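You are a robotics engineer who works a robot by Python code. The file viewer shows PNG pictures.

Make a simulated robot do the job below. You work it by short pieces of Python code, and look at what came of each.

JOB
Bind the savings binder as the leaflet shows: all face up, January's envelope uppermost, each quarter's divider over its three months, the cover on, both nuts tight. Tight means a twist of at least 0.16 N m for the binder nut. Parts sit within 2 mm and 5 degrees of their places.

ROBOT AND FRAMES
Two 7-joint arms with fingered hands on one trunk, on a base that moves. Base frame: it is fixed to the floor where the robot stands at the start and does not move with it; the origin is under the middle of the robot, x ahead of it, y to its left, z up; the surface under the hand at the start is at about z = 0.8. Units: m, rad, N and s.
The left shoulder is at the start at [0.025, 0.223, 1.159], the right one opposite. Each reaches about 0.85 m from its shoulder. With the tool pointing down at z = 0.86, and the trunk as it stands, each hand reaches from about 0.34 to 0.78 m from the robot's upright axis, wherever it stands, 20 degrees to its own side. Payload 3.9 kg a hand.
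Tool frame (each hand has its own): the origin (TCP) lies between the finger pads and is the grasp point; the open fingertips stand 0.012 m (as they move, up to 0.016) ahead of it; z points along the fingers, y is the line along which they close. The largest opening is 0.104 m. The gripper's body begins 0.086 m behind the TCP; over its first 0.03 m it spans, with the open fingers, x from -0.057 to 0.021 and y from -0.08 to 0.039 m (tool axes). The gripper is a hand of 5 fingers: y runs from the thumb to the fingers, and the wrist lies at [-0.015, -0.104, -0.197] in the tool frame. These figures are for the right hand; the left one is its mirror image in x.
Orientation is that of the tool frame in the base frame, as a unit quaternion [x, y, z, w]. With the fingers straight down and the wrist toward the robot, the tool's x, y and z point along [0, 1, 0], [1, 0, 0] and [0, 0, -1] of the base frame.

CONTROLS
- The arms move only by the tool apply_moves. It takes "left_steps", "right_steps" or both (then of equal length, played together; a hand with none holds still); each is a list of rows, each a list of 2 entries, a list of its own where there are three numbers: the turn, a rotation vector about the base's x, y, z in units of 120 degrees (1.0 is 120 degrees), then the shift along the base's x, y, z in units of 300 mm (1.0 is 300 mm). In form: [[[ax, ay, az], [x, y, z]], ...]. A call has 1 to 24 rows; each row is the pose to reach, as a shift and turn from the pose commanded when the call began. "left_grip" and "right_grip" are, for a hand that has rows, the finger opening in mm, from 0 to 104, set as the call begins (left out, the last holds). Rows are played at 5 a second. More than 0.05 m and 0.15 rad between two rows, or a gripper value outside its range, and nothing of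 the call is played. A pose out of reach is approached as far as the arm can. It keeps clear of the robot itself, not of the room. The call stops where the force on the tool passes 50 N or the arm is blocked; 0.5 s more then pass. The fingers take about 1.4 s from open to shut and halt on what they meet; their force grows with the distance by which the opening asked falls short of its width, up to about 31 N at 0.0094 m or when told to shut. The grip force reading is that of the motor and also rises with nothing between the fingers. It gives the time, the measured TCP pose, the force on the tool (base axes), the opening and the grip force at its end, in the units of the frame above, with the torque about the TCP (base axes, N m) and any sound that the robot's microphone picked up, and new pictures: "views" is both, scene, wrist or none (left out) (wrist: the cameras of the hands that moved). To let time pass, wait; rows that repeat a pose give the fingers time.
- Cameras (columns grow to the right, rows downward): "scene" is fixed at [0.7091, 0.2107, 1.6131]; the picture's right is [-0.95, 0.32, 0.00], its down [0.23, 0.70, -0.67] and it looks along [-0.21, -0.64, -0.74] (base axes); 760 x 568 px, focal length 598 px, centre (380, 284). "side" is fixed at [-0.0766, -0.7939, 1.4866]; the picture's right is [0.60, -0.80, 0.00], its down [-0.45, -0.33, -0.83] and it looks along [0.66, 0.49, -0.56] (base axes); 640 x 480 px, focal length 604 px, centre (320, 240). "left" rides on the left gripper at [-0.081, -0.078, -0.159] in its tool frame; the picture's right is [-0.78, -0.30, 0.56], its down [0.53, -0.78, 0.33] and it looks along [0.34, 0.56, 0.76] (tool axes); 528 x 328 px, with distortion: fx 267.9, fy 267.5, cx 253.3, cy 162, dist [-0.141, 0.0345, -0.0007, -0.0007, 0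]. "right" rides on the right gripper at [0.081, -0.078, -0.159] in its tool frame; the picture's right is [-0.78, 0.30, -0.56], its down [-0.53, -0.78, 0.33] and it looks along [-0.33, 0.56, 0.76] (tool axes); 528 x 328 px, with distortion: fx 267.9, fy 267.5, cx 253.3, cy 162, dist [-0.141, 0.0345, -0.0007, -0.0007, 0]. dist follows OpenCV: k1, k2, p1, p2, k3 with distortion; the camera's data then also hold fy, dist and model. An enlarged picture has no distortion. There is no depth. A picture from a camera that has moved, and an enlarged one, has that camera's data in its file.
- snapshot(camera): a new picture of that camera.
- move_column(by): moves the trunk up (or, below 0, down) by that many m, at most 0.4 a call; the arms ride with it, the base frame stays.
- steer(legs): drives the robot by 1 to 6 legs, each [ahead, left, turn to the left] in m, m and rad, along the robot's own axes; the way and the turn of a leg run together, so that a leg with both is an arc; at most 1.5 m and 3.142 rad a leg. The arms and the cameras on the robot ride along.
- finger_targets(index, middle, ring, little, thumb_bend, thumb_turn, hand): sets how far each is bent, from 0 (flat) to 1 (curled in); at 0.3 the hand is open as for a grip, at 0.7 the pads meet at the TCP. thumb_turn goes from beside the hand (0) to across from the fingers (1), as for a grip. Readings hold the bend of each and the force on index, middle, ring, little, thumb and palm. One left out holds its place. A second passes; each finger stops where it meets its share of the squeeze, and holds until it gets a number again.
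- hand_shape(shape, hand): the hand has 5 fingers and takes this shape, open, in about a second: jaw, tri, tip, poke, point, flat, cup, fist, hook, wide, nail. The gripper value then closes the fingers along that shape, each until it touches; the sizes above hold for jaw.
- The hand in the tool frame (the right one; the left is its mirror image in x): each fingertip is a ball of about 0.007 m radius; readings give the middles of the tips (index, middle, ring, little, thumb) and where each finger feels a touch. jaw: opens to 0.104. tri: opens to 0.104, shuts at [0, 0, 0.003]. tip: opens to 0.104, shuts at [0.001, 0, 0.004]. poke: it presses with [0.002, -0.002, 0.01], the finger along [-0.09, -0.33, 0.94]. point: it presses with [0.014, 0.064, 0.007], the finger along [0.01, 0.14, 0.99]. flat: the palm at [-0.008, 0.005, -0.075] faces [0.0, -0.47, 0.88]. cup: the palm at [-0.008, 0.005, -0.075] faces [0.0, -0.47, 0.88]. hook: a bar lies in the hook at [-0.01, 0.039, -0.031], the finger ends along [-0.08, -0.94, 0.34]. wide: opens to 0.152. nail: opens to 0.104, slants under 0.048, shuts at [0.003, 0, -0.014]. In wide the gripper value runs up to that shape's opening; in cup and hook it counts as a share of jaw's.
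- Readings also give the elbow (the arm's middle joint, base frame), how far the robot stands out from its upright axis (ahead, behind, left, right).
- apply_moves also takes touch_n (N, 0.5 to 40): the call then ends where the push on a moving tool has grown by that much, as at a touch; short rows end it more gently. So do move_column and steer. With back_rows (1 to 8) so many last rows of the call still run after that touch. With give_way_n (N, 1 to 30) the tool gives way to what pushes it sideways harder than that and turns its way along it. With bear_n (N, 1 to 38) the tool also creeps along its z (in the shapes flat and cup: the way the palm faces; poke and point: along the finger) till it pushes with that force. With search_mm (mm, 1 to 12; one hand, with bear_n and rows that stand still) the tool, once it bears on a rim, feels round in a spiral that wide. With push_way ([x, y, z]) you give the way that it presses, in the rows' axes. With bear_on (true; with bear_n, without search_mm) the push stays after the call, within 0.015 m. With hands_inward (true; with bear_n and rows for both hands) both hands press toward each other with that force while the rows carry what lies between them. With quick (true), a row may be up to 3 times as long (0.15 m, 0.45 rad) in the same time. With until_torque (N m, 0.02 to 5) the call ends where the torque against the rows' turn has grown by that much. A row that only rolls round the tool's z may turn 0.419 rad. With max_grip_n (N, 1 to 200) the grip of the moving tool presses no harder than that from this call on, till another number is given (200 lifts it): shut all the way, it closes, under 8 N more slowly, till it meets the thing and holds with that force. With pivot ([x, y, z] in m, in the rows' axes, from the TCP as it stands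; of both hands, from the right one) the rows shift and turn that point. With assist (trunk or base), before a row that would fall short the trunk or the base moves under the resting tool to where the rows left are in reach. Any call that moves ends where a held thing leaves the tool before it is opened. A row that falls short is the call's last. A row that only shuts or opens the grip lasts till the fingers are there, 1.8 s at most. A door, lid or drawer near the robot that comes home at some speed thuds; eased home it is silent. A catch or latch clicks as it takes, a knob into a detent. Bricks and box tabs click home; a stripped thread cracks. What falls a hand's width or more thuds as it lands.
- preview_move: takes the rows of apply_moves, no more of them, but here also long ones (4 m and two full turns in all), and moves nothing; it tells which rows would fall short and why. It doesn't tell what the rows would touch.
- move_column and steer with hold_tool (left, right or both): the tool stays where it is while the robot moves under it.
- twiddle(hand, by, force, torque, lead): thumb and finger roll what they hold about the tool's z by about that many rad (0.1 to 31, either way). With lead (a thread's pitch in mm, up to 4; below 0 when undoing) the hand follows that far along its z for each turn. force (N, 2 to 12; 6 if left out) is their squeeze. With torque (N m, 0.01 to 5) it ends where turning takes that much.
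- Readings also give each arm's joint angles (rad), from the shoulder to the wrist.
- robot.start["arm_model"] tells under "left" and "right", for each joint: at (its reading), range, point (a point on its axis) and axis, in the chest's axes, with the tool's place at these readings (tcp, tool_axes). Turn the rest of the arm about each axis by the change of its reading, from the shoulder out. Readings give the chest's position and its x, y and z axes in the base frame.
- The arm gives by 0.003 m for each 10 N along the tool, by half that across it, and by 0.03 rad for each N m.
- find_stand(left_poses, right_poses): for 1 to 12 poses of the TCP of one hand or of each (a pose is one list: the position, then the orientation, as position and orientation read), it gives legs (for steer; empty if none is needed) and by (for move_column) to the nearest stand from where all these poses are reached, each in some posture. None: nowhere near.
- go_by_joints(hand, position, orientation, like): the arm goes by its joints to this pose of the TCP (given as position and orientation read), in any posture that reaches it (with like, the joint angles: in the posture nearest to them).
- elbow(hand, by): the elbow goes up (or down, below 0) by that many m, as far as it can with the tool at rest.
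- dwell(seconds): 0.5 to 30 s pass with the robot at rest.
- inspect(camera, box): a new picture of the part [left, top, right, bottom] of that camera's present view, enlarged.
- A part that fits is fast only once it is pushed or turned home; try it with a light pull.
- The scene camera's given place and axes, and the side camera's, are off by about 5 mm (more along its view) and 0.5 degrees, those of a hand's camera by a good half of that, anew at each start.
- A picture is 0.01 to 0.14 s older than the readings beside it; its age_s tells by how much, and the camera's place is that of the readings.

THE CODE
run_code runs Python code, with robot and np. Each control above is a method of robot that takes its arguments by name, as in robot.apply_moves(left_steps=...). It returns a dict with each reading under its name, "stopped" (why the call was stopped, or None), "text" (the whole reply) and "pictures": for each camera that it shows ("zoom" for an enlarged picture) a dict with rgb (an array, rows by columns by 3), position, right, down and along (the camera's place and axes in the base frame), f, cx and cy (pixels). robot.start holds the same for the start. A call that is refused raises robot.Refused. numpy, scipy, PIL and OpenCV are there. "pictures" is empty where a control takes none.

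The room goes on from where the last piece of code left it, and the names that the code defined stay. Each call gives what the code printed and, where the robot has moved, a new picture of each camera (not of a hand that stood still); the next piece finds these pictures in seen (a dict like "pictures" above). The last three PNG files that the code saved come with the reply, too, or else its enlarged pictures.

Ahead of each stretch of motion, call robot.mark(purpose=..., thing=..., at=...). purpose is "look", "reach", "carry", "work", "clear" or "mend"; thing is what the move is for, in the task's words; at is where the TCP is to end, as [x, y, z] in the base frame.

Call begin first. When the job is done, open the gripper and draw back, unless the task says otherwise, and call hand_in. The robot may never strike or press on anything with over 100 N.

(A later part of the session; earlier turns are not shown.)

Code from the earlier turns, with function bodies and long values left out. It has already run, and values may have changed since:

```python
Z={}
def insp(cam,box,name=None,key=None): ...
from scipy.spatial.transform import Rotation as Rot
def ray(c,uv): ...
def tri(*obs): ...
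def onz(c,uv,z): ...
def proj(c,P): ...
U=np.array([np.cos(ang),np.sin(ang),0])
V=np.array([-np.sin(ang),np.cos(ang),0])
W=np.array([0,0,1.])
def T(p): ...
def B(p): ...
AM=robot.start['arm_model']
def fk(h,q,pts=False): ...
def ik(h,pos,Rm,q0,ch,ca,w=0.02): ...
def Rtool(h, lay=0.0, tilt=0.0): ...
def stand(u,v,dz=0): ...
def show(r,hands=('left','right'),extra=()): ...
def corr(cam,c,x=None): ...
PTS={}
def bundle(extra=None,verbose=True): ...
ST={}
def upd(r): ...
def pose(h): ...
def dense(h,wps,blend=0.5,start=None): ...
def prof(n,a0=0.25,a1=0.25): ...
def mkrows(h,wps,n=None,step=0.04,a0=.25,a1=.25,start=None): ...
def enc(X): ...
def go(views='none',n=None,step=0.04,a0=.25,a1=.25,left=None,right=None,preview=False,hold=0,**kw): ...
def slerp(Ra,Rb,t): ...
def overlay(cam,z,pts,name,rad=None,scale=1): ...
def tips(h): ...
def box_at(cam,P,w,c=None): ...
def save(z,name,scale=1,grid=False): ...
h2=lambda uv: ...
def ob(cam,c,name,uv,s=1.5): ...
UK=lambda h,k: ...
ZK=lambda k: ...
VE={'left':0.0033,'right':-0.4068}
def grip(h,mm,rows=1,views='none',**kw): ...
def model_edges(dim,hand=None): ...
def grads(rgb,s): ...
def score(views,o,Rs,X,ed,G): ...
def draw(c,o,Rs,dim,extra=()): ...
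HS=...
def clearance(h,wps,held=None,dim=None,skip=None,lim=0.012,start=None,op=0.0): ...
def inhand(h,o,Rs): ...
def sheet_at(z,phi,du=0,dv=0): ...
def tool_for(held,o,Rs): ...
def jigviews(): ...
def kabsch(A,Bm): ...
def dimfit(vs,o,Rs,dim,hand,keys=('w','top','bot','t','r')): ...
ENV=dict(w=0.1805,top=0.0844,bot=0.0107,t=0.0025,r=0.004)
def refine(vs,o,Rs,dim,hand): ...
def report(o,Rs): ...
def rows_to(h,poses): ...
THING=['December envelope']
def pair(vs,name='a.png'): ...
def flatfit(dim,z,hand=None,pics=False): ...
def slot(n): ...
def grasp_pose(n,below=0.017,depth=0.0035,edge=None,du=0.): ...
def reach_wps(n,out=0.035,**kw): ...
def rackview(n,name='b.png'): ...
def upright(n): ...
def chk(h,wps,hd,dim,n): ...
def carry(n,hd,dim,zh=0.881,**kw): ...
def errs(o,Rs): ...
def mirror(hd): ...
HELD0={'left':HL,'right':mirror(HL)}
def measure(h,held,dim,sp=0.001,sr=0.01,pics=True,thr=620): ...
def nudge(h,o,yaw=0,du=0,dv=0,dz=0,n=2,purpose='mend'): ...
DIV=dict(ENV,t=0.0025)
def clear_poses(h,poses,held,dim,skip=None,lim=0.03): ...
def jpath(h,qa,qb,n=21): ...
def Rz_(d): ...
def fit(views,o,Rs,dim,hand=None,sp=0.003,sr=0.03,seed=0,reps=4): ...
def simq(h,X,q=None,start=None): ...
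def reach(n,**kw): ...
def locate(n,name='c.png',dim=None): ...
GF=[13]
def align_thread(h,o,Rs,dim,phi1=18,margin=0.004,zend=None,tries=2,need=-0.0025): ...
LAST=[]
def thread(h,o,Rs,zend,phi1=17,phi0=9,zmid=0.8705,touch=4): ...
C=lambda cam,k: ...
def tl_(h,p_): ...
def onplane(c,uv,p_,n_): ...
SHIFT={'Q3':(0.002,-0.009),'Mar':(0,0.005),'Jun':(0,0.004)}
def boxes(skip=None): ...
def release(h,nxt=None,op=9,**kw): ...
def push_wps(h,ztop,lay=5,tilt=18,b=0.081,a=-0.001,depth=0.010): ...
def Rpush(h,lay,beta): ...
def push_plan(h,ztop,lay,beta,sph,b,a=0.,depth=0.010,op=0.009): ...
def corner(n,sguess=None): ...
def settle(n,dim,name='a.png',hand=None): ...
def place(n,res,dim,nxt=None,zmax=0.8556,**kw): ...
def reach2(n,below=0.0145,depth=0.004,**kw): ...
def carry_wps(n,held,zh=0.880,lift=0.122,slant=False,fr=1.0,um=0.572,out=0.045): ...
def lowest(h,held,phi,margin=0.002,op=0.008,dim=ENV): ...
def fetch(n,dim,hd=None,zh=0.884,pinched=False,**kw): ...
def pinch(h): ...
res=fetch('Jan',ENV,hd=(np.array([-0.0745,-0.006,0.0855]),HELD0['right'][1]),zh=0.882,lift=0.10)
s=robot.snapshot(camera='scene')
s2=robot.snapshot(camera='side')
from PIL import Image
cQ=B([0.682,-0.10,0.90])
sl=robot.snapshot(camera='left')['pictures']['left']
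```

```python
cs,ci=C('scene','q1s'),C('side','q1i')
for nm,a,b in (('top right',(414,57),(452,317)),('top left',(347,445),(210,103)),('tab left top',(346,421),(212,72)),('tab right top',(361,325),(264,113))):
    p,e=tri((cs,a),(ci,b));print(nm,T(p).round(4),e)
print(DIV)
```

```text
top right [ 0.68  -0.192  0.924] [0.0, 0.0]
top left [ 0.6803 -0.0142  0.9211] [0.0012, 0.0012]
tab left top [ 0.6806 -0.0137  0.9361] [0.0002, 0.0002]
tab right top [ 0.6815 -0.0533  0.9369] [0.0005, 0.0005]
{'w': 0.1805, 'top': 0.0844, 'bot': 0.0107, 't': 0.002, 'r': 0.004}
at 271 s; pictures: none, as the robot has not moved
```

```python
SHIFT['Q1']=(-0.0008,-0.0152)
print({k:(np.round(v[0],3),np.round(v[1],3)) for k,v in boxes().items()})
for below in (0.013,0.011,0.009):
    pg,Rg=grasp_pose('Q1',below=below,depth=0.003,edge=VE['left']-0.0152,du=-0.0006)
    print(below,T(pg),clearance('left',[(pg+V*0.026,Rg,0.008),(pg,Rg)],skip='Q1',op=0.008,lim=0.012))
```

```text
{'table': (array([ 0.428, -2.   ,  0.7  ]), array([1.2, 2. , 0.8])), 'table2': (array([-1. , -2. ,  0.7]), array([ 1.2  , -0.542,  0.8  ])), 'shelf': (array([ 0.818, -0.54 ,  0.945]), array([ 1.1 , -0.2 ,  0.96])), 'legL': (array([0.836, 0.058, 0.8  ]), array([1.1  , 0.078, 0.95 ])), 'legR': (array([ 0.827, -0.54 ,  0.8  ]), array([ 1.1  , -0.523,  0.95 ])), 'leaf1': (array([ 0.821, -0.431,  0.96 ]), array([ 1.1  , -0.005,  0.975])), 'leaf2': (array([ 0.846, -0.431,  1.   ]), array([ 1.1  , -0.005,  1.1  ])), 'mic': (array([0.825, 0.15 , 0.96 ]), array([0.93, 0.27, 1.1 ])), 'drive': (array([0.785, 0.125, 0.8  ]), array([0.9  , 0.205, 0.845])), 'jig': (array([ 0.441, -0.314,  0.8  ]), array([ 0.584, -0.089,  0.811])), 'stack': (array([ 0.455, -0.292,  0.8  ]), array([ 0.558, -0.11 ,  0.851])), 'nut1': (array([0.483, 0.058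, 0.8  ]), array([0.511, 0.086, 0.815])), 'nut2': (array([0.555, 0.118, 0.8  ]), array([0.583, 0.146, 0.815])), 'pL': (array([ 0.467, -0.164,  0.8  ]), array([ 0.473, -0.158,  0.865])), 'pR': (array([ 0.467, -0.244,  0.8  ]), array([ 0.473, -0.238,  0.865])), 'rackl0': (array([ 0.587, -0.163,  0.8  ]), array([ 0.621, -0.011,  0.831])), 'rackl1': (array([ 0.611, -0.163,  0.8  ]), array([ 0.645, -0.011,  0.839])), 'rackl2': (array([ 0.635, -0.163,  0.8  ]), array([ 0.669, -0.011,  0.847])), 'rackl3': (array([ 0.659, -0.163,  0.8  ]), array([ 0.693, -0.011,  0.855])), 'rackl4': (array([ 0.683, -0.163,  0.8  ]), array([ 0.717, -0.011,  0.863])), 'rackl5': (array([ 0.707, -0.163,  0.8  ]), array([ 0.741, -0.011,  0.871])), 'rackl6': (array([ 0.731, -0.163,  0.8  ]), array([ 0.765, -0.011,  0.879])), 'rackl7': (array([ 0.755, -0.163,  0.8  ]), array([ 0.789, -0.011,  0.887])), 'Q1': (array([ 0.678, -0.192,  0.825]), array([ 0.682, -0.012,  0.937])), 'rackr0': (array([ 0.585, -0.393,  0.8  ]), array([ 0.619, -0.241,  0.831])), 'rackr1': (array([ 0.609, -0.393,  0.8  ]), array([ 0.643, -0.241,  0.839])), 'rackr2': (array([ 0.633, -0.393,  0.8  ]), array([ 0.667, -0.241,  0.847])), 'rackr3': (array([ 0.658, -0.393,  0.8  ]), array([ 0.692, -0.241,  0.855])), 'rackr4': (array([ 0.682, -0.393,  0.8  ]), array([ 0.716, -0.241,  0.863])), 'rackr5': (array([ 0.706, -0.393,  0.8  ]), array([ 0.74 , -0.241,  0.871])), 'rackr6': (array([ 0.73 , -0.393,  0.8  ]), array([ 0.764, -0.241,  0.879])), 'rackr7': (array([ 0.754, -0.393,  0.8  ]), array([ 0.788, -0.241,  0.887])), 'rackr8': (array([ 0.778, -0.393,  0.8  ]), array([ 0.812, -0.241,  0.895])), 'Cov': (array([ 0.799, -0.399,  0.865]), array([ 0.803, -0.203,  0.983])), 'shelfL': (array([ 0.82 , -0.2  ,  0.945]), array([1.1 , 2.  , 0.96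])), 'leaf1b': (array([ 0.829, -0.431,  0.975]), array([ 1.1  , -0.005,  1.   ]))}
0.013 [ 0.6801 -0.0149  0.9116] {'hand-rackl3': (9.0, 1.0, 15), 'hand-rackl4': (2.8, 1.0, 15), 'hand-rackl5': (6.6, 1.0, 12)}
0.011 [ 0.6801 -0.0149  0.9136] {'hand-rackl3': (10.8, 1.0, 15), 'hand-rackl4': (4.2, 1.0, 15), 'hand-rackl5': (8.4, 1.0, 12)}
0.009 [ 0.6801 -0.0149  0.9156] {'hand-rackl4': (5.7, 1.0, 15), 'hand-rackl5': (10.2, 1.0, 12)}
at 271 s; pictures: none, as the robot has not moved
```

```python
r=reach2('Q1',below=0.0125,depth=0.003)
print(r['left_fingertips'],r['left_finger forces'])
```

```text
clear {'hand-rackl4': (3.2, 1.0, 15), 'hand-rackl5': (7.0, 1.0, 12)}
sim J6 max -0.94 err 0.0000 elbow zmin 0.925 end [ 0.18  0.4  -0.07  1.38  2.   -0.94 -0.04]
t 273.1 stopped None
left T [ 0.6815 -0.0139  0.9119] q [-0.588, -0.391, 0.59, -0.39] F [-0.2  0.7  0. ] M [0.03 0.02 0.04] open 0.0084 gf 0.1 ff [0.1, 0.0, 0.0, 0.1, 0.1, 0.1]
   j [0.187, 0.4, -0.058, 1.374, 1.998, -0.951, -0.037] elb [0.274 0.172 0.926]
err [ 1.3109  0.9992 -0.2   ]
[[-0.0061, 0.0112, 0.004], [0.0106, 0.0126, 0.0031], [0.0269, 0.0122, 0.0001], [0.0418, 0.0134, -0.012], [-0.0006, -0.0125, 0.0032]] [0.1, 0.0, 0.0, 0.1, 0.1, 0.1]
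at 273 s; pictures: scene, left, side, b.png
```

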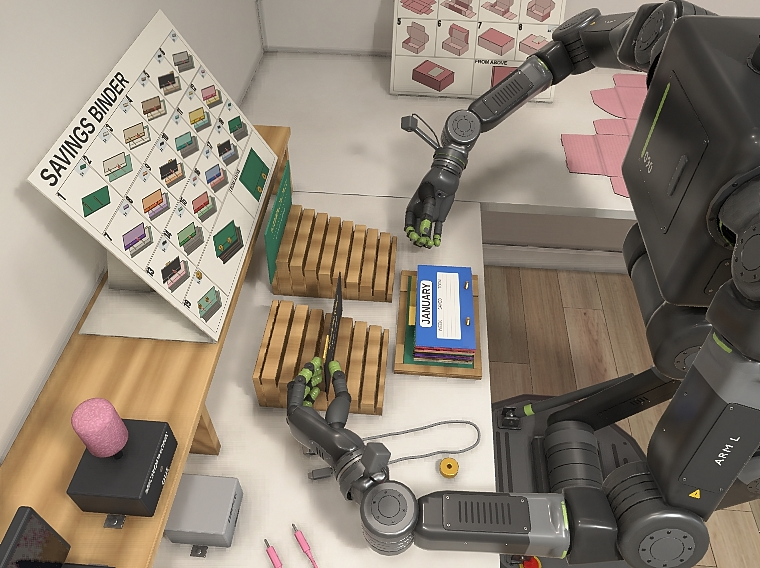

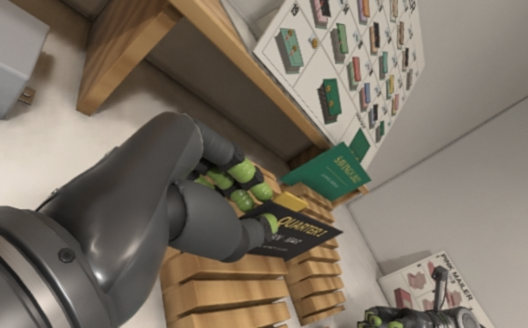

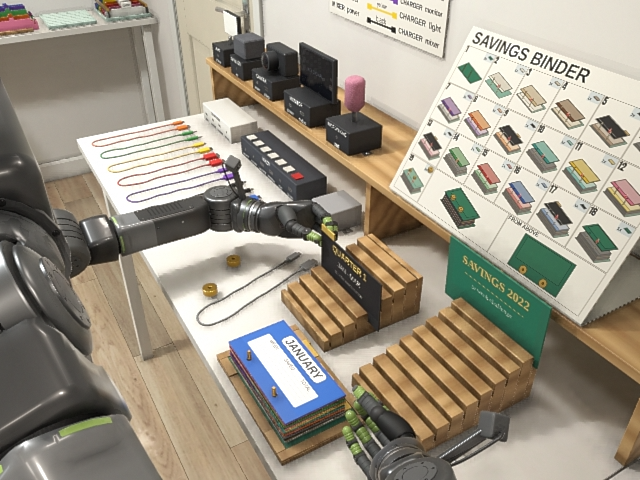

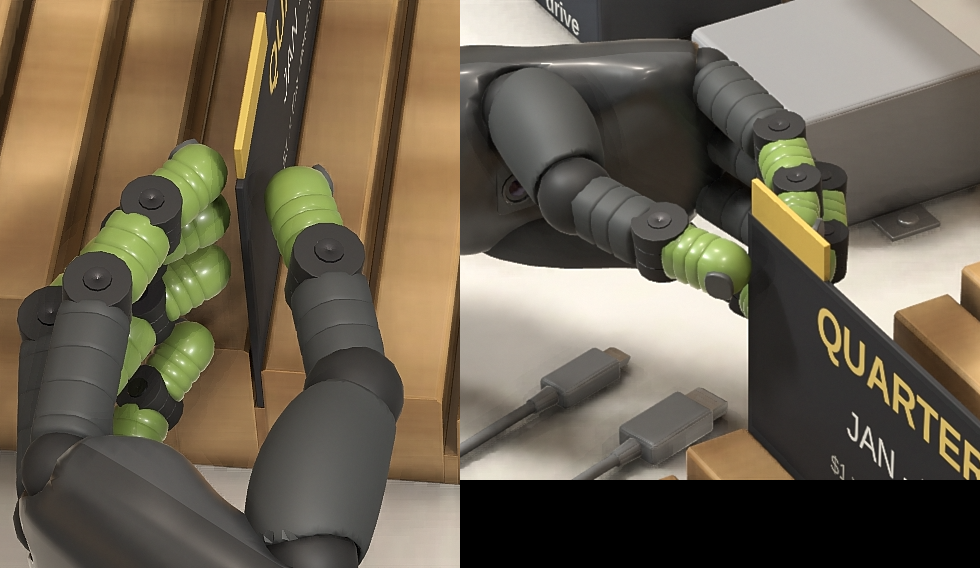

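```python
GF[0]=11
hd=(HELD0['left'][0]+np.array([-0.001,0,0.003]),HELD0['left'][1])
for lift in (0.075,0.085,0.10):
    _,wps=carry_wps('Q1',hd,0.883,lift=lift);print(lift,chk('left',wps,(upright('Q1')[0]+np.array([0,0,0.015]),upright('Q1')[1]),DIV,'Q1'))
```

```text
0.075 {'hand-stack': (9.9, 1.0, 7)}
0.085 {'hand-stack': (9.9, 1.0, 7)}
0.1 {'hand-stack': (9.9, 1.0, 7)}
at 273 s; pictures: none, as the robot has not moved
```

```python
res=fetch('Q1',DIV,hd=hd,zh=0.882,lift=0.085)
```

```text
clear {'hand-stack': (9.3, 1.0, 7)}
sim J6 max -0.74 err 0.0000 elbow zmin 0.926 end [ 0.16  0.79 -0.57  2.    1.43 -0.94  1.98]
pinch [4.3, 2.4, 3.4, 0.0, 8.7, 0.0] 0.0 [[-0.0071, 0.0003, 0.0047], [0.0109, 0.0005, 0.0043], [0.0278, -0.0002, 0.0], None, [-0.0002, -0.0018, 0.0035]] None
t 278.8 stopped None
left T [ 0.5365 -0.1119  0.8935] q [-0.203, -0.675, 0.707, 0.051] F [-0.7 -0.4 -0.2] M [ 0.   -0.01 -0.02] open 0.0 gf 10.6 ff [7.0, 2.1, 1.7, 0.0, 10.7, 0.0]
   j [0.202, 0.85, -0.642, 2.014, 1.459, -0.866, 1.988] elb [0.263 0.279 1.002]
[[-0.0067, 0.0009, 0.005], [0.0105, -0.0008, 0.0038], [0.0276, -0.0034, -0.0006], None, [0.0009, -0.0019, 0.0031]]
[[-0.0058, 0.0064, 0.0045], [0.0109, 0.0053, 0.0044], [0.0266, 0.0017, -0.0006], [0.0435, 0.0019, -0.0117], [0.0002, -0.0075, 0.0028]]
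score 811 holes-posts mm L [-4.3 -0.1 22. ] R [-2.7  0.  22.9] phi 5.1 psi -0.6 yaw 1.2
(array([ 0.0725, -0.0096,  0.0869]), array([[-0.9913, -0.0133, -0.1309],
       [ 0.1308,  0.0086, -0.9914],
       [ 0.0143, -0.9999, -0.0068]]))
at 279 s; pictures: scene, left, side, a.png
```

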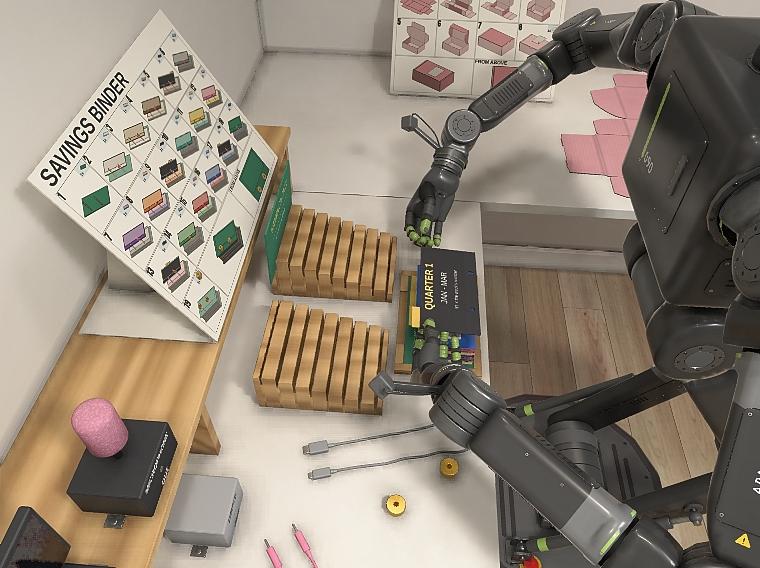

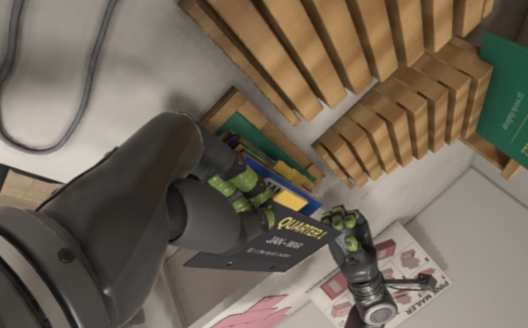

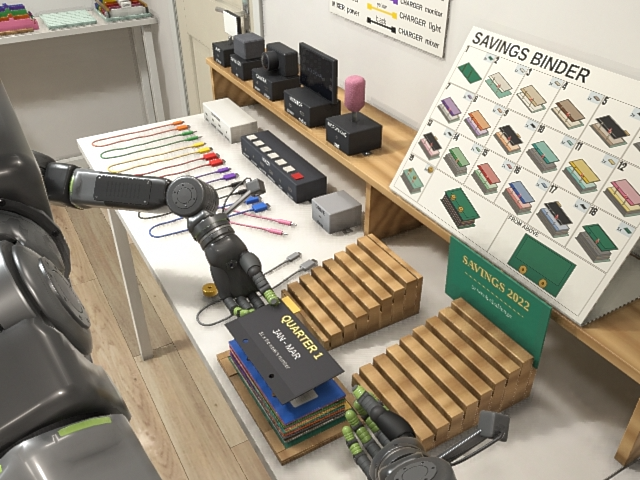

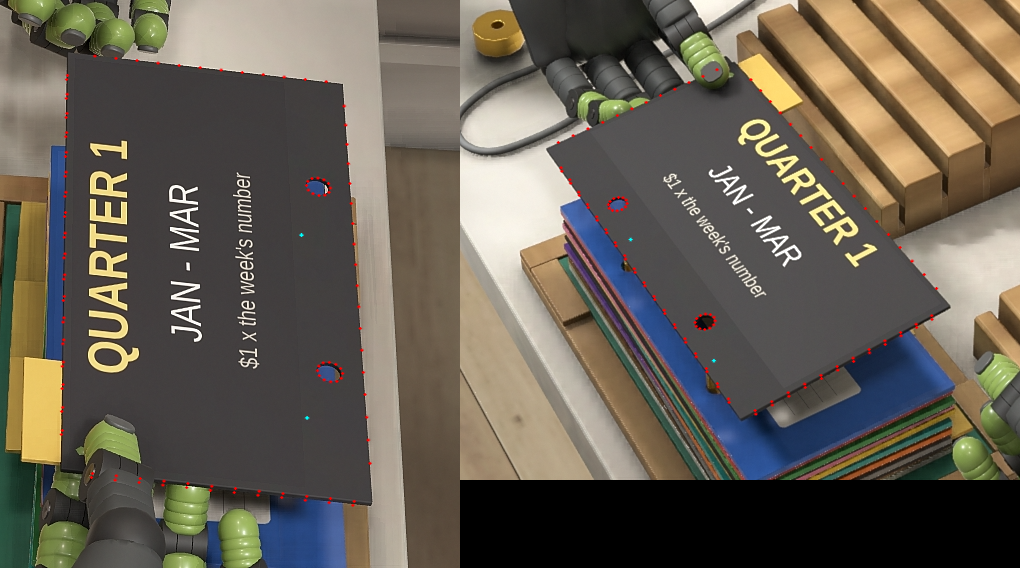

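```python
held=inhand('left',*res)
for ph_ in (19,22,26): print(ph_,lowest('left',held,ph_,0.002,dim=DIV))
```

```text
19 0.8625
22 0.86
26 0.858
at 279 s; pictures: none, as the robot has not moved
```

```python
ok=place('Q1',res,DIV,None,zmax=0.8612,phi1=25)
```

```text
score 886 holes-posts mm L [0.5 0.  6.4] R [0.6 0.1 6.2] phi 8.8 psi 0.1 yaw 0.0
 in-hand change mm [0.4 0.6 0. ] deg [-0.   0.   0.1] [-0.0058, 0.0064, 0.0045]
zend 0.8575
t 281.7 stopped stopped in row 6 (left hand): the force on the tool changed by as much as was asked; the commanded pose now lies on the row's line, as far along as the tool got
left T [ 0.5397 -0.1131  0.8805] q [-0.249, -0.664, 0.705, 0.016] F [-1.6  0.9  2.3] M [ 0.03 -0.03  0.01] open 0.0 gf 10.8 ff [6.8, 6.1, 1.5, 0.0, 11.1, 0.1]
   j [0.173, 0.829, -0.648, 1.984, 1.417, -0.798, 1.866] elb [0.255 0.275 0.994]
score 896 holes-posts mm L [-1.   0.5  0. ] R [-1.3  0.6 -0.9] phi 11.1 psi 0.6 yaw -0.2
threaded False
at 282 s; pictures: scene, left, side, a.png
```

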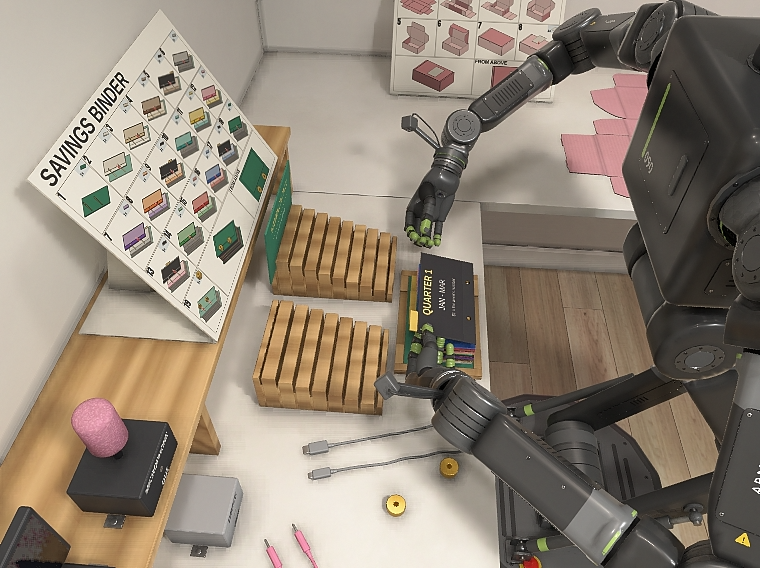

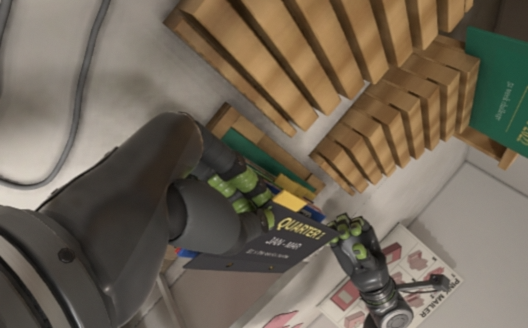

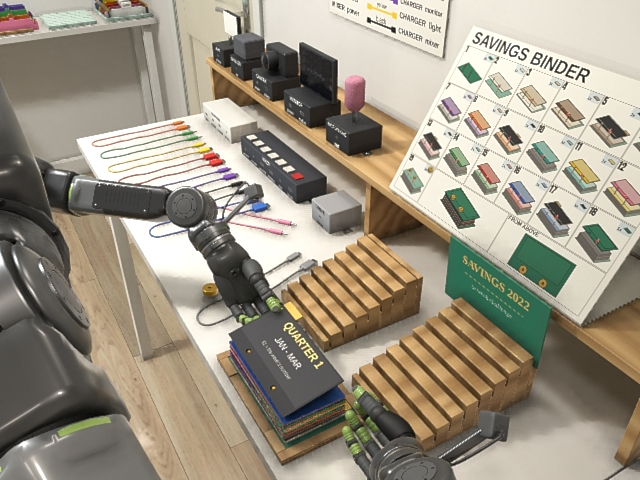

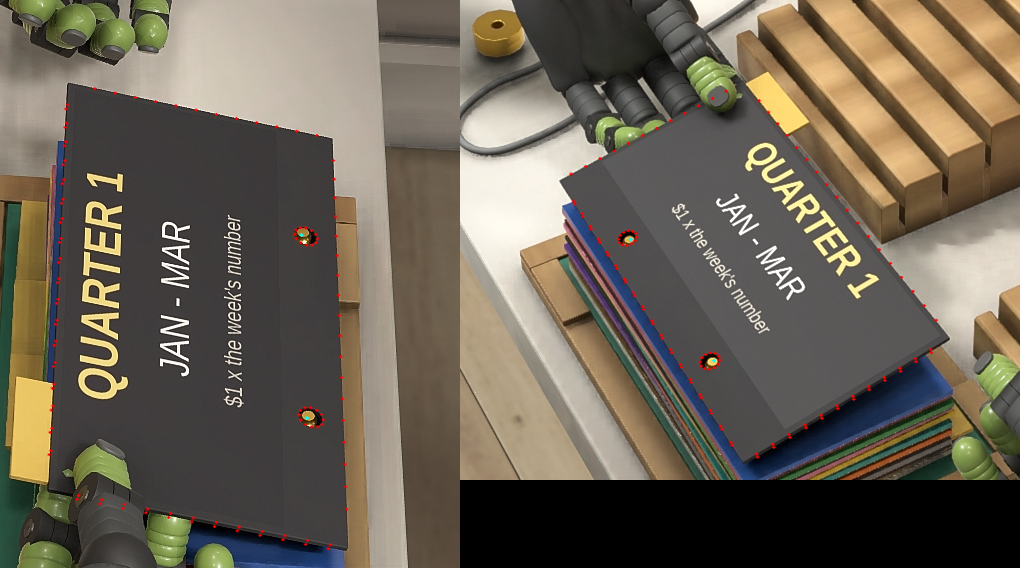

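```python
print(ST['left_touch'],ST['left_fingertips'])
p,Rm=pose('left')
for t_ in ST['left_touch']:
    if t_ is not None: print(T(p+Rm@np.array(t_)).round(4))
print(clear_poses('left',[(p,Rm),(p,Rm)],None,DIV))
zs=insp('scene',box_at('scene',B([0.52,-0.11,0.86]),110),'a.png');zi=insp('side',box_at('side',B([0.52,-0.11,0.86]),107),'b.png')
sl=robot.snapshot(camera='left')['pictures']['left'];zl=insp('left',box_at('left',B([0.53,-0.11,0.86]),130,sl),'c.png')
```

```text
[[-0.0078, 0.0015, 0.0038], [0.0139, 0.0243, -0.0021], [0.0267, -0.0039, -0.0005], None, [0.0011, -0.0023, 0.0024]] [[-0.0059, 0.0046, 0.0053], [0.011, 0.0043, 0.004], [0.0278, 0.0025, -0.0001], [0.0435, 0.0019, -0.0117], [0.0002, -0.0075, 0.0028]]
[ 0.5477 -0.1168  0.8816]
[ 0.5346 -0.1109  0.853 ]
[ 0.5132 -0.1129  0.8754]
[ 0.538  -0.1155  0.8823]
{'hand-table': (27.5, np.float64(0.0), 13), 'hand-jig': (17.3, np.float64(0.0), 13), 'hand-stack': (-1.0, np.float64(0.0), 12), 'hand-rackl0': (27.3, np.float64(0.0), 4)}
at 282 s; pictures: a.png, b.png, c.png
```

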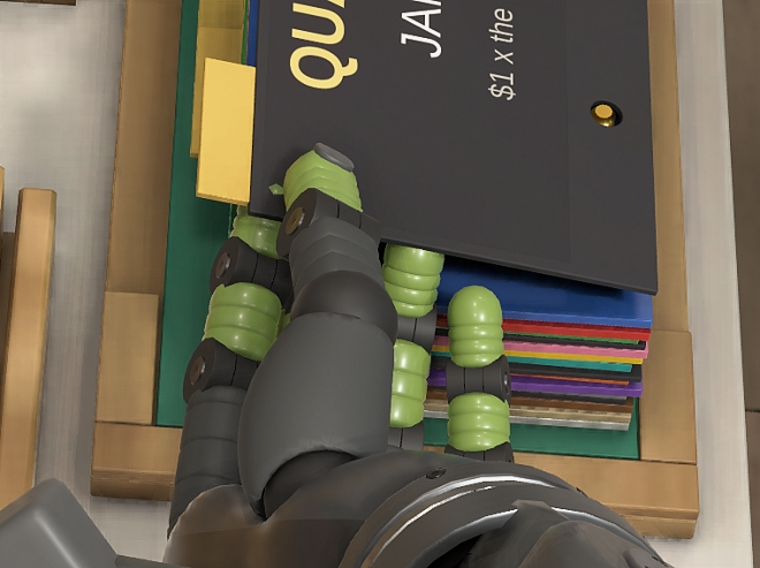

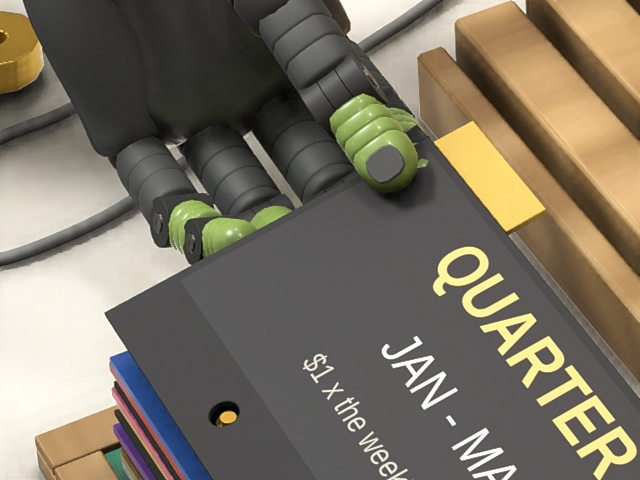

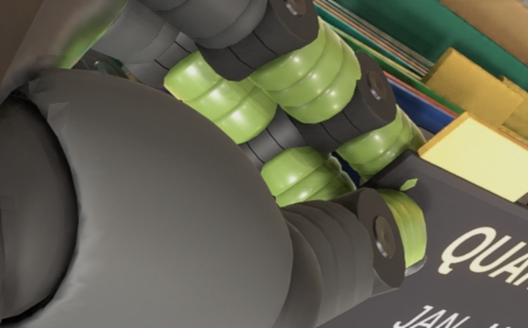

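```python
o,Rs,held=LAST;h1=inhand('left',o,Rs)
print((h1[0]-held[0])*1000,np.rad2deg(Rot.from_matrix(h1[1]@held[1].T).as_rotvec()))
for z,ph_ in ((0.8647,11.1),(0.8642,14),(0.8632,17),(0.8618,20),(0.860,22.5),(0.8585,24)):
    pz,Rz=tool_for(h1,*sheet_at(z,ph_));print(z,ph_,T(pz).round(4),clear_poses('left',[(pz,Rz)]*2,None,DIV,lim=0.012))
print(T(pose('left')[0]), ST['text'][:900] if 'text' in ST else '')
```

```text
[ 0.2062 -0.2576 -0.3636] [-0.3506  0.5128 -0.6651]
0.8647 11.1 [ 0.5405 -0.1131  0.8795] {'hand-stack': (-2.0, np.float64(0.0), 6)}
0.8642 14 [ 0.5397 -0.1131  0.8826] {'hand-stack': (-1.1, np.float64(0.0), 12)}
0.8632 17 [ 0.5386 -0.1131  0.8852] {'hand-stack': (-0.2, np.float64(0.0), 12)}
0.8618 20 [ 0.5374 -0.1131  0.8873] {'hand-stack': (0.6, np.float64(0.0), 12)}
0.86 22.5 [ 0.5362 -0.1131  0.8884] {'hand-stack': (0.9, np.float64(0.0), 12)}
0.8585 24 [ 0.5354 -0.1131  0.8886] {'hand-stack': (0.8, np.float64(0.0), 12)}
[ 0.5397 -0.1131  0.8805]
at 282 s; pictures: none, as the robot has not moved
```

```python
poses=[tool_for(h1,*sheet_at(z,ph_,du=-0.0002)) for z,ph_ in ((0.8645,13.5),(0.8637,16.5),(0.8622,19.5),(0.8602,22.5),(0.8585,24.5))]
robot.mark(purpose='carry',thing=THING[0],at=poses[-1][0].tolist())
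r=robot.apply_moves(left_steps=rows_to('left',poses),touch_n=5);upd(r);show(r,('left',));print(r['left_touch'])
o,Rs=measure('left',h1,DIV,0.0015,0.015,thr=520)
```

```text
t 283.2 stopped None
left T [ 0.5355 -0.114   0.8874] q [-0.321, -0.625, 0.708, -0.066] F [-1.4 -1.  -0.6] M [ 0.02 -0.   -0.04] open 0.0 gf 11.2 ff [7.7, 1.2, 1.7, 0.0, 10.7, 0.0]
   j [0.077, 0.841, -0.618, 2.032, 1.36, -0.627, 1.688] elb [0.235 0.279 0.997]
[[-0.0081, 0.0011, 0.0037], [0.0101, -0.0006, 0.0042], [0.0266, -0.0032, 0.0004], None, [0.0007, -0.0024, 0.003]]
score 719 holes-posts mm L [-0.3  0.  -8.3] R [-0.7  0.1 -8.5] phi 25.2 psi 0.1 yaw -0.3
at 283 s; pictures: scene, left, side, a.png
```

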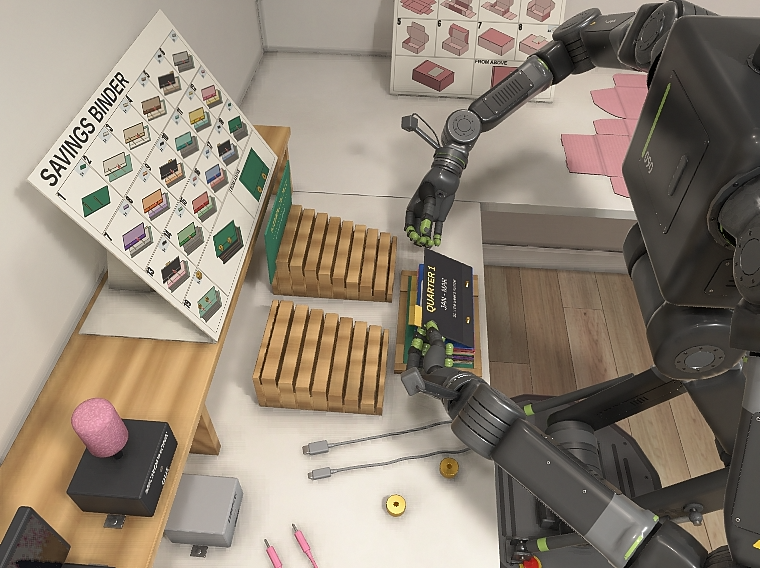

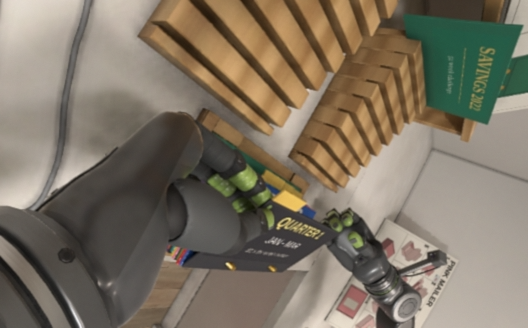

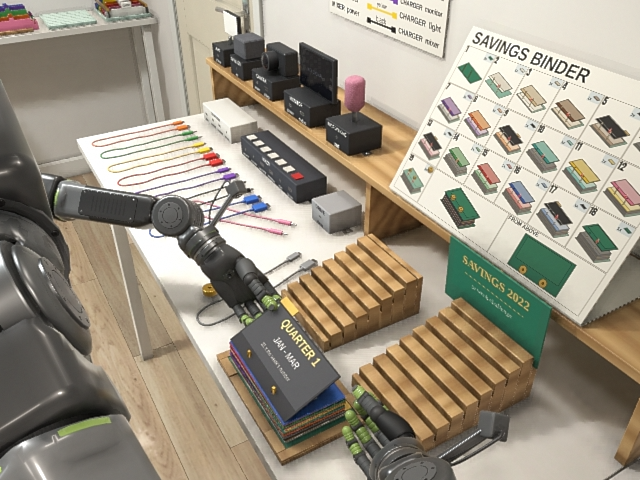

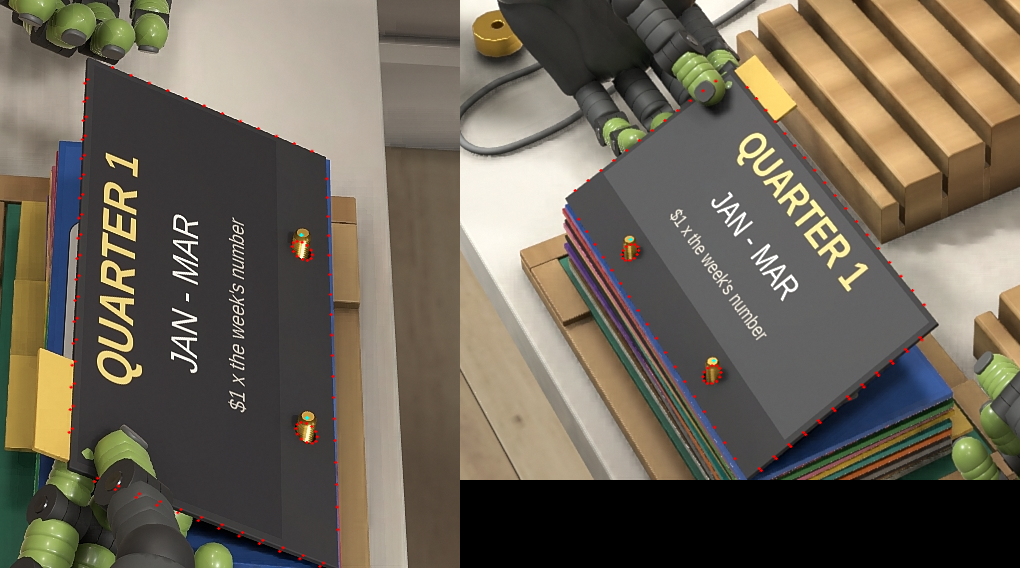

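```python
release('left',None);settle('Q1',DIV)
```

```text
clear {}
t 285.5 stopped None
left T [ 0.553  -0.0717  0.8925] q [-0.32, -0.625, 0.709, -0.066] F [-0.1 -0.5  0.6] M [ 0.03 -0.02  0.01] open 0.0083 gf 0.0 ff [0.0, 0.0, 0.1, 0.1, 0.0, 0.1]
   j [0.077, 0.911, -0.545, 1.965, 1.59, -0.658, 1.508] elb [0.238 0.298 1.013]
lying: score 768 mid z 0.8512 holes-posts mm L [ -0.5  -0.7 -14.1] R [ -0.6  -0.7 -13.7] phi -0.1 psi -0.3 yaw -0.1
Q1 stack top 0.8522 centre off [-0.6 -0.8]
at 286 s; pictures: scene, left, side, a.png
```

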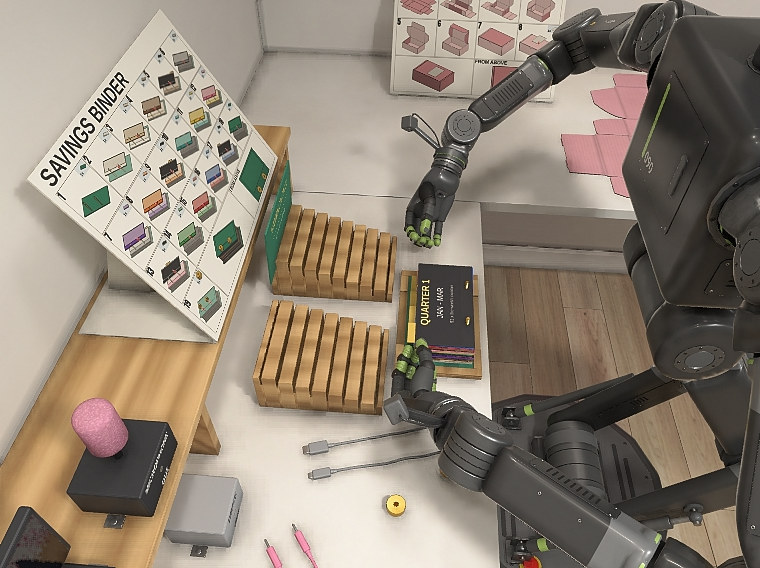

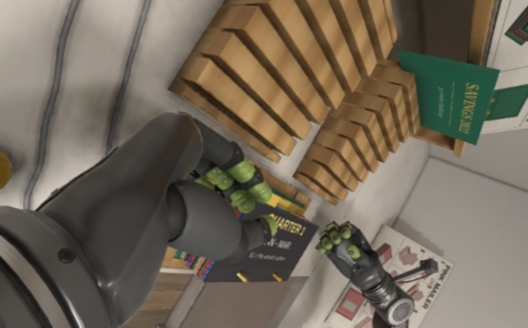

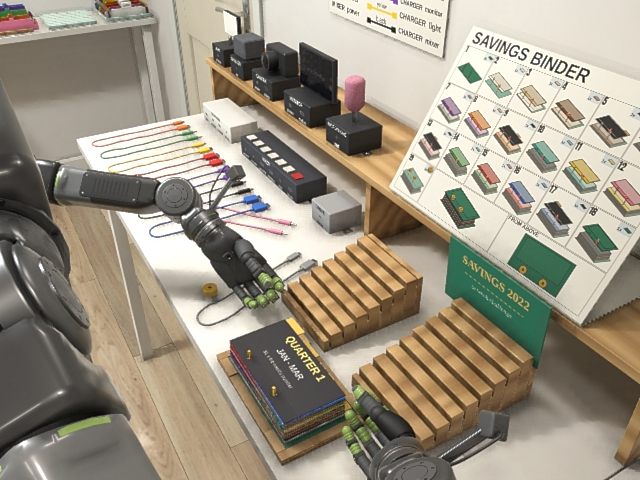

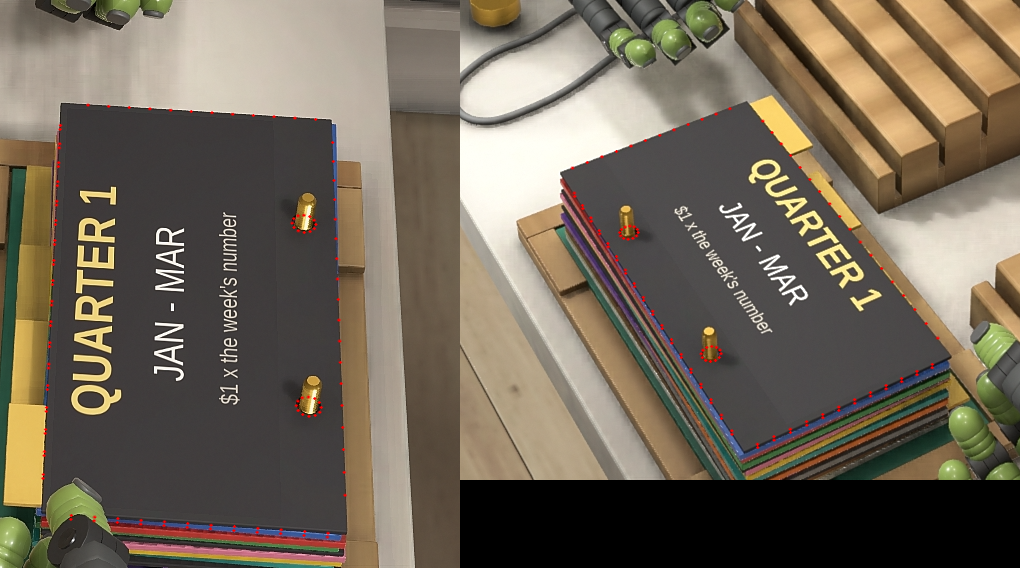

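```python
cQ=B([0.805,-0.30,0.95])
zs=insp('scene',box_at('scene',cQ,200),'a.png','cvs');zi=insp('side',box_at('side',cQ,190),'b.png','cvi')
sr=robot.snapshot(camera='right')['pictures']['right'];Z['rw']=sr
save(sr,'c.png',2)
```

```text
at 286 s; pictures: a.png, b.png, c.png
```

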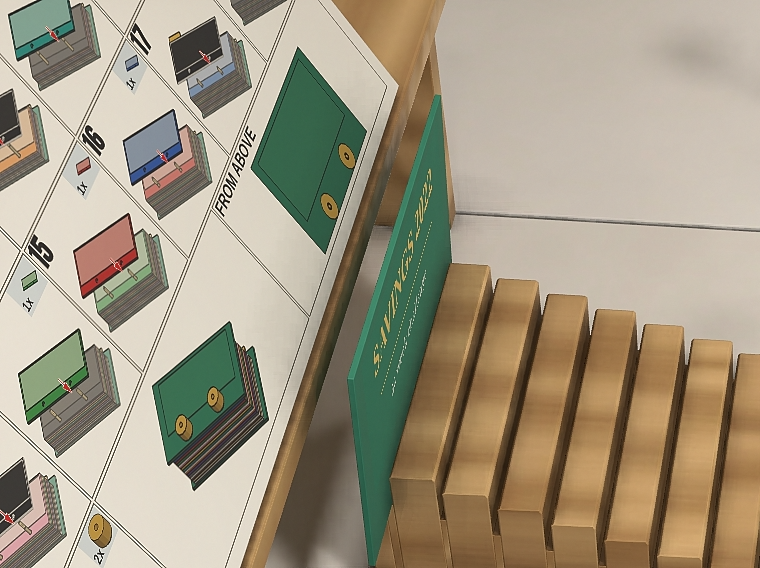

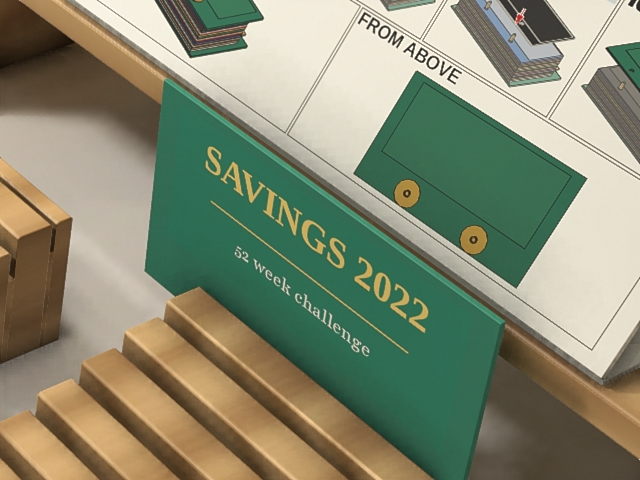

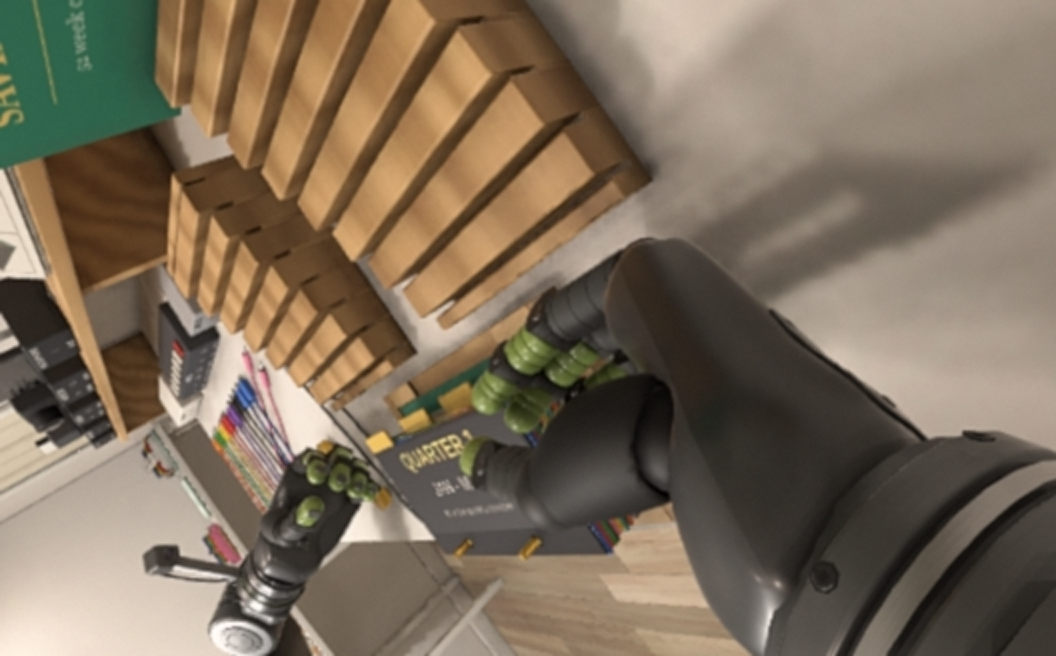

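```python
cs,ci=C('scene','cvs'),C('side','cvi')
for nm,a,b in (('cov TR',(441,95),(502,325)),('cov TL',(354,379),(164,81)),('leaf BR',(397,87),(606,376)),('leaf green TL',(252,166),(417,71)),('leaf green TR',(298,48),(586,178)),('leaf nut L',(330,206),(406,193)),('leaf nut R',(347,156),(473,239)),('leaf green BL',(326,253),(355,175)),('leaf green BR',(366,132),(517,287))):
    p,e=tri((cs,a),(ci,b));PTS[nm]=p;print(nm,T(p).round(4),e)
s=robot.snapshot(camera='scene')['pictures']['scene']; s2=robot.snapshot(camera='side')['pictures']['side']
for nm,a,b in (('leaf TL',(27,179),(476,27)),('leaf BL',(216,341),(390,193))):
    p,e=tri((corr('scene',s),a),(corr('side',s2),b));PTS[nm]=p;print(nm,T(p).round(4),e)
print(T(onplane(ci,(146,271),B([0.8,0,0]),U)))
print(ST['chest position'],T(np.array(ST['chest position'])), AM['right']['range'])
```

```text
cov TR [ 0.7935 -0.4014  0.982 ] [0.0001, 0.0001]
cov TL [ 0.7943 -0.2048  0.982 ] [0.0001, 0.0001]
leaf BR [ 0.8224 -0.4306  0.9647] [0.0008, 0.0008]
leaf green TL [ 0.8515 -0.2936  1.0186] [0.0001, 0.0001]
leaf green TR [ 0.8515 -0.3818  1.0178] [0.0002, 0.0002]
leaf nut L [ 0.8289 -0.319   0.9789] [0.0, 0.0]
leaf nut R [ 0.8288 -0.3555  0.9789] [0.0, 0.0]
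leaf green BL [ 0.8261 -0.2935  0.9732] [0.0001, 0.0001]
leaf green BR [ 0.8263 -0.3819  0.9732] [0.0003, 0.0003]
leaf TL [ 0.9763 -0.0116  1.2246] [0.0008, 0.0008]
leaf BL [ 0.8251 -0.0134  0.957 ] [0.003, 0.003]
[ 0.8    -0.2053  0.8698]
[0.0812, -0.2305, 1.2186] [ 0.1639 -0.1813  1.2186] [[-1.15192, 2.96706], [-0.40143, 2.56563], [-2.56563, 2.56563], [0.03491, 2.51327], [-2.86234, 2.86234], [-2.00713, 2.00713], [-3.00197, 3.00197]]
at 286 s; pictures: none, as the robot has not moved
```

```python
COV=dict(w=0.1966,top=0.0985,bot=0.0137,t=0.003,r=0.004)
def Rtop(a):  # a: 0 fingers down, >0 fingers swing toward the robot
    return Rot.from_rotvec(V*np.deg2rad(a)).as_matrix()@np.c_[V,U,-W]
print(T(Rtop(70)[:,2]),T(Rtop(70)[:,1]))
LN=np.array([-np.cos(np.deg2rad(30.6)),0,np.sin(np.deg2rad(30.6))]);LP=np.array([0.8224,0,0.9647])
def leafclear(p,Rm,op=0.009,h='right'):
    S=HS.copy();S[:19,1]+=op/2;S[19:21,1]-=op/2
    if h=='left':S[:,0]*=-1
    P=T(S[:,:3]@Rm.T+p);d=(P-LP)@LN-S[:,3];return round(d.min()*1000,1),int(d.argmin())
for a in (-4,-6,-8,-10,-12):
    print(a,[leafclear(B([0.796,-0.298,0.982-d]),Rtop(a)) for d in (0.004,0.006,0.008)])
pg=B([0.796,-0.298,0.975]);Rg=Rtop(-9);p,Rm=pose('right')
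wps=[(p+B([0.015,-0.02,0.06]),slerp(Rm,Rg,0.2),0.04),(B([0.72,-0.31,1.025]),slerp(Rm,Rg,0.9),0.04),(pg-Rg[:,2]*0.03,Rg,0.012),(pg,Rg)]
X=mkrows('right',wps);print(len(X));Q=simq('right',X);print(Q.round(2))
ch=np.array(ST['chest position']);ca=np.array(ST['chest axes']).T
q=Q[-1,:7];_,_,_,Pj=ik('right',pg,Rg,q,ch,ca);print(T(Pj).round(3))
heldC=(np.array([-0.005,0.0,0.0915]),np.c_[[0,0,-1],[1,0,0],[0,-1,0]].astype(float))
print(np.linalg.det(heldC[1]))
ph,Rh=tool_for(heldC,*sheet_at(0.885,15))
w2=[(pg+B([-.004,0,.035]),Rg,0.015),(B([0.70,-0.26,1.04]),slerp(Rg,Rh,0.4),0.05),(ph+W*0.03,Rh,0.02),(ph,Rh)]
X2=mkrows('right',w2,start=(pg,Rg));Q2=simq('right',X2,q=q,start=(pg,Rg));print(Q2.round(2))
_,_,_,Pj=ik('right',ph,Rh,Q2[-1,:7],ch,ca);print(T(Pj).round(3))
```

```text
[-0.9397  0.     -0.342 ] [ 0.342   0.     -0.9397]
-4 [(np.float64(2.2), 7), (np.float64(1.2), 7), (np.float64(0.1), 7)]
-6 [(np.float64(3.3), 7), (np.float64(2.3), 7), (np.float64(1.3), 7)]
-8 [(np.float64(4.5), 7), (np.float64(3.5), 7), (np.float64(2.5), 7)]
-10 [(np.float64(5.7), 7), (np.float64(4.7), 7), (np.float64(3.7), 7)]
-12 [(np.float64(6.8), 6), (np.float64(5.8), 6), (np.float64(4.7), 6)]
22
sim J6 max -0.53 err 0.0000 elbow zmin 1.086 end [ 1.26  0.54 -1.31  1.58  0.61 -1.23  1.08]
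[[ 0.34  1.16 -0.9   1.91  2.03 -0.53  1.28  0.    1.09]
 [ 0.37  1.18 -0.91  1.93  1.99 -0.54  1.32  0.    1.09]
 [ 0.42  1.2  -0.92  1.95  1.92 -0.56  1.37  0.    1.1 ]
 [ 0.47  1.23 -0.93  1.99  1.83 -0.6   1.43  0.    1.11]
 [ 0.54  1.25 -0.92  2.02  1.74 -0.66  1.49  0.    1.12]
 [ 0.61  1.24 -0.92  2.04  1.63 -0.74  1.54  0.    1.13]
 [ 0.69  1.2  -0.92  2.05  1.52 -0.83  1.57  0.    1.12]
 [ 0.76  1.15 -0.93  2.04  1.43 -0.92  1.58  0.    1.12]
 [ 0.83  1.1  -0.94  2.03  1.35 -1.01  1.58  0.    1.12]
 [ 0.9   1.04 -0.96  2.02  1.27 -1.09  1.56  0.    1.12]
 [ 0.97  0.99 -0.99  2.01  1.2  -1.16  1.53  0.    1.12]
 [ 1.03  0.94 -1.01  1.99  1.13 -1.23  1.49  0.    1.12]
 [ 1.08  0.89 -1.05  1.97  1.06 -1.28  1.45  0.    1.12]
 [ 1.13  0.84 -1.08  1.95  1.   -1.33  1.4   0.    1.13]
 [ 1.18  0.79 -1.11  1.93  0.93 -1.36  1.35  0.    1.13]
 [ 1.23  0.75 -1.15  1.91  0.87 -1.39  1.29  0.    1.14]
 [ 1.26  0.7  -1.19  1.87  0.8  -1.4   1.23  0.    1.14]
 [ 1.29  0.64 -1.24  1.77  0.73 -1.36  1.16  0.    1.15]
 [ 1.3   0.58 -1.27  1.67  0.68 -1.31  1.1   0.    1.15]
 [ 1.29  0.55 -1.3   1.6   0.64 -1.27  1.07  0.    1.14]
 [ 1.27  0.54 -1.31  1.59  0.62 -1.24  1.08  0.    1.14]
 [ 1.26  0.54 -1.31  1.58  0.61 -1.23  1.08  0.    1.13]]
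[[ 0.203 -0.332  1.219]
 [ 0.203 -0.402  1.219]
 [ 0.282 -0.453  1.193]
 [ 0.48  -0.554  1.132]
 [ 0.549 -0.484  1.136]
 [ 0.662 -0.313  1.153]
 [ 0.702 -0.313  1.115]]
1.0
sim J6 max -1.24 err 0.0000 elbow zmin 1.087 end [ 1.15  0.11 -1.28  0.98  1.59 -1.96  0.91]
[[ 1.27  0.54 -1.31  1.59  0.62 -1.24  1.08  0.    1.14]
 [ 1.3   0.55 -1.29  1.6   0.64 -1.27  1.07  0.    1.14]
 [ 1.33  0.54 -1.28  1.61  0.72 -1.34  1.04  0.    1.15]
 [ 1.36  0.51 -1.26  1.59  0.83 -1.42  1.01  0.    1.16]
 [ 1.38  0.48 -1.24  1.55  0.94 -1.51  0.98  0.    1.17]
 [ 1.41  0.45 -1.22  1.51  1.04 -1.59  0.96  0.    1.17]
 [ 1.42  0.41 -1.21  1.47  1.13 -1.67  0.95  0.    1.18]
 [ 1.42  0.38 -1.2   1.42  1.21 -1.74  0.95  0.    1.18]
 [ 1.4   0.34 -1.2   1.37  1.27 -1.79  0.95  0.    1.17]
 [ 1.38  0.31 -1.2   1.33  1.33 -1.84  0.96  0.    1.16]
 [ 1.35  0.28 -1.2   1.28  1.39 -1.88  0.96  0.    1.15]
 [ 1.31  0.24 -1.2   1.23  1.44 -1.91  0.96  0.    1.14]
 [ 1.27  0.21 -1.21  1.18  1.49 -1.95  0.97  0.    1.13]
 [ 1.23  0.17 -1.21  1.12  1.53 -1.98  0.97  0.    1.11]
 [ 1.21  0.15 -1.24  1.07  1.59 -1.99  0.97  0.    1.11]
 [ 1.18  0.12 -1.26  1.02  1.62 -1.99  0.95  0.    1.1 ]
 [ 1.16  0.11 -1.27  0.99  1.6  -1.97  0.92  0.    1.09]
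 [ 1.15  0.11 -1.28  0.98  1.59 -1.96  0.91  0.    1.09]]
[[ 0.203 -0.332  1.219]
 [ 0.203 -0.402  1.219]
 [ 0.291 -0.413  1.178]
 [ 0.502 -0.419  1.087]
 [ 0.581 -0.362  1.072]
 [ 0.722 -0.212  1.061]
 [ 0.688 -0.212  1.017]]
at 286 s; pictures: none, as the robot has not moved
```

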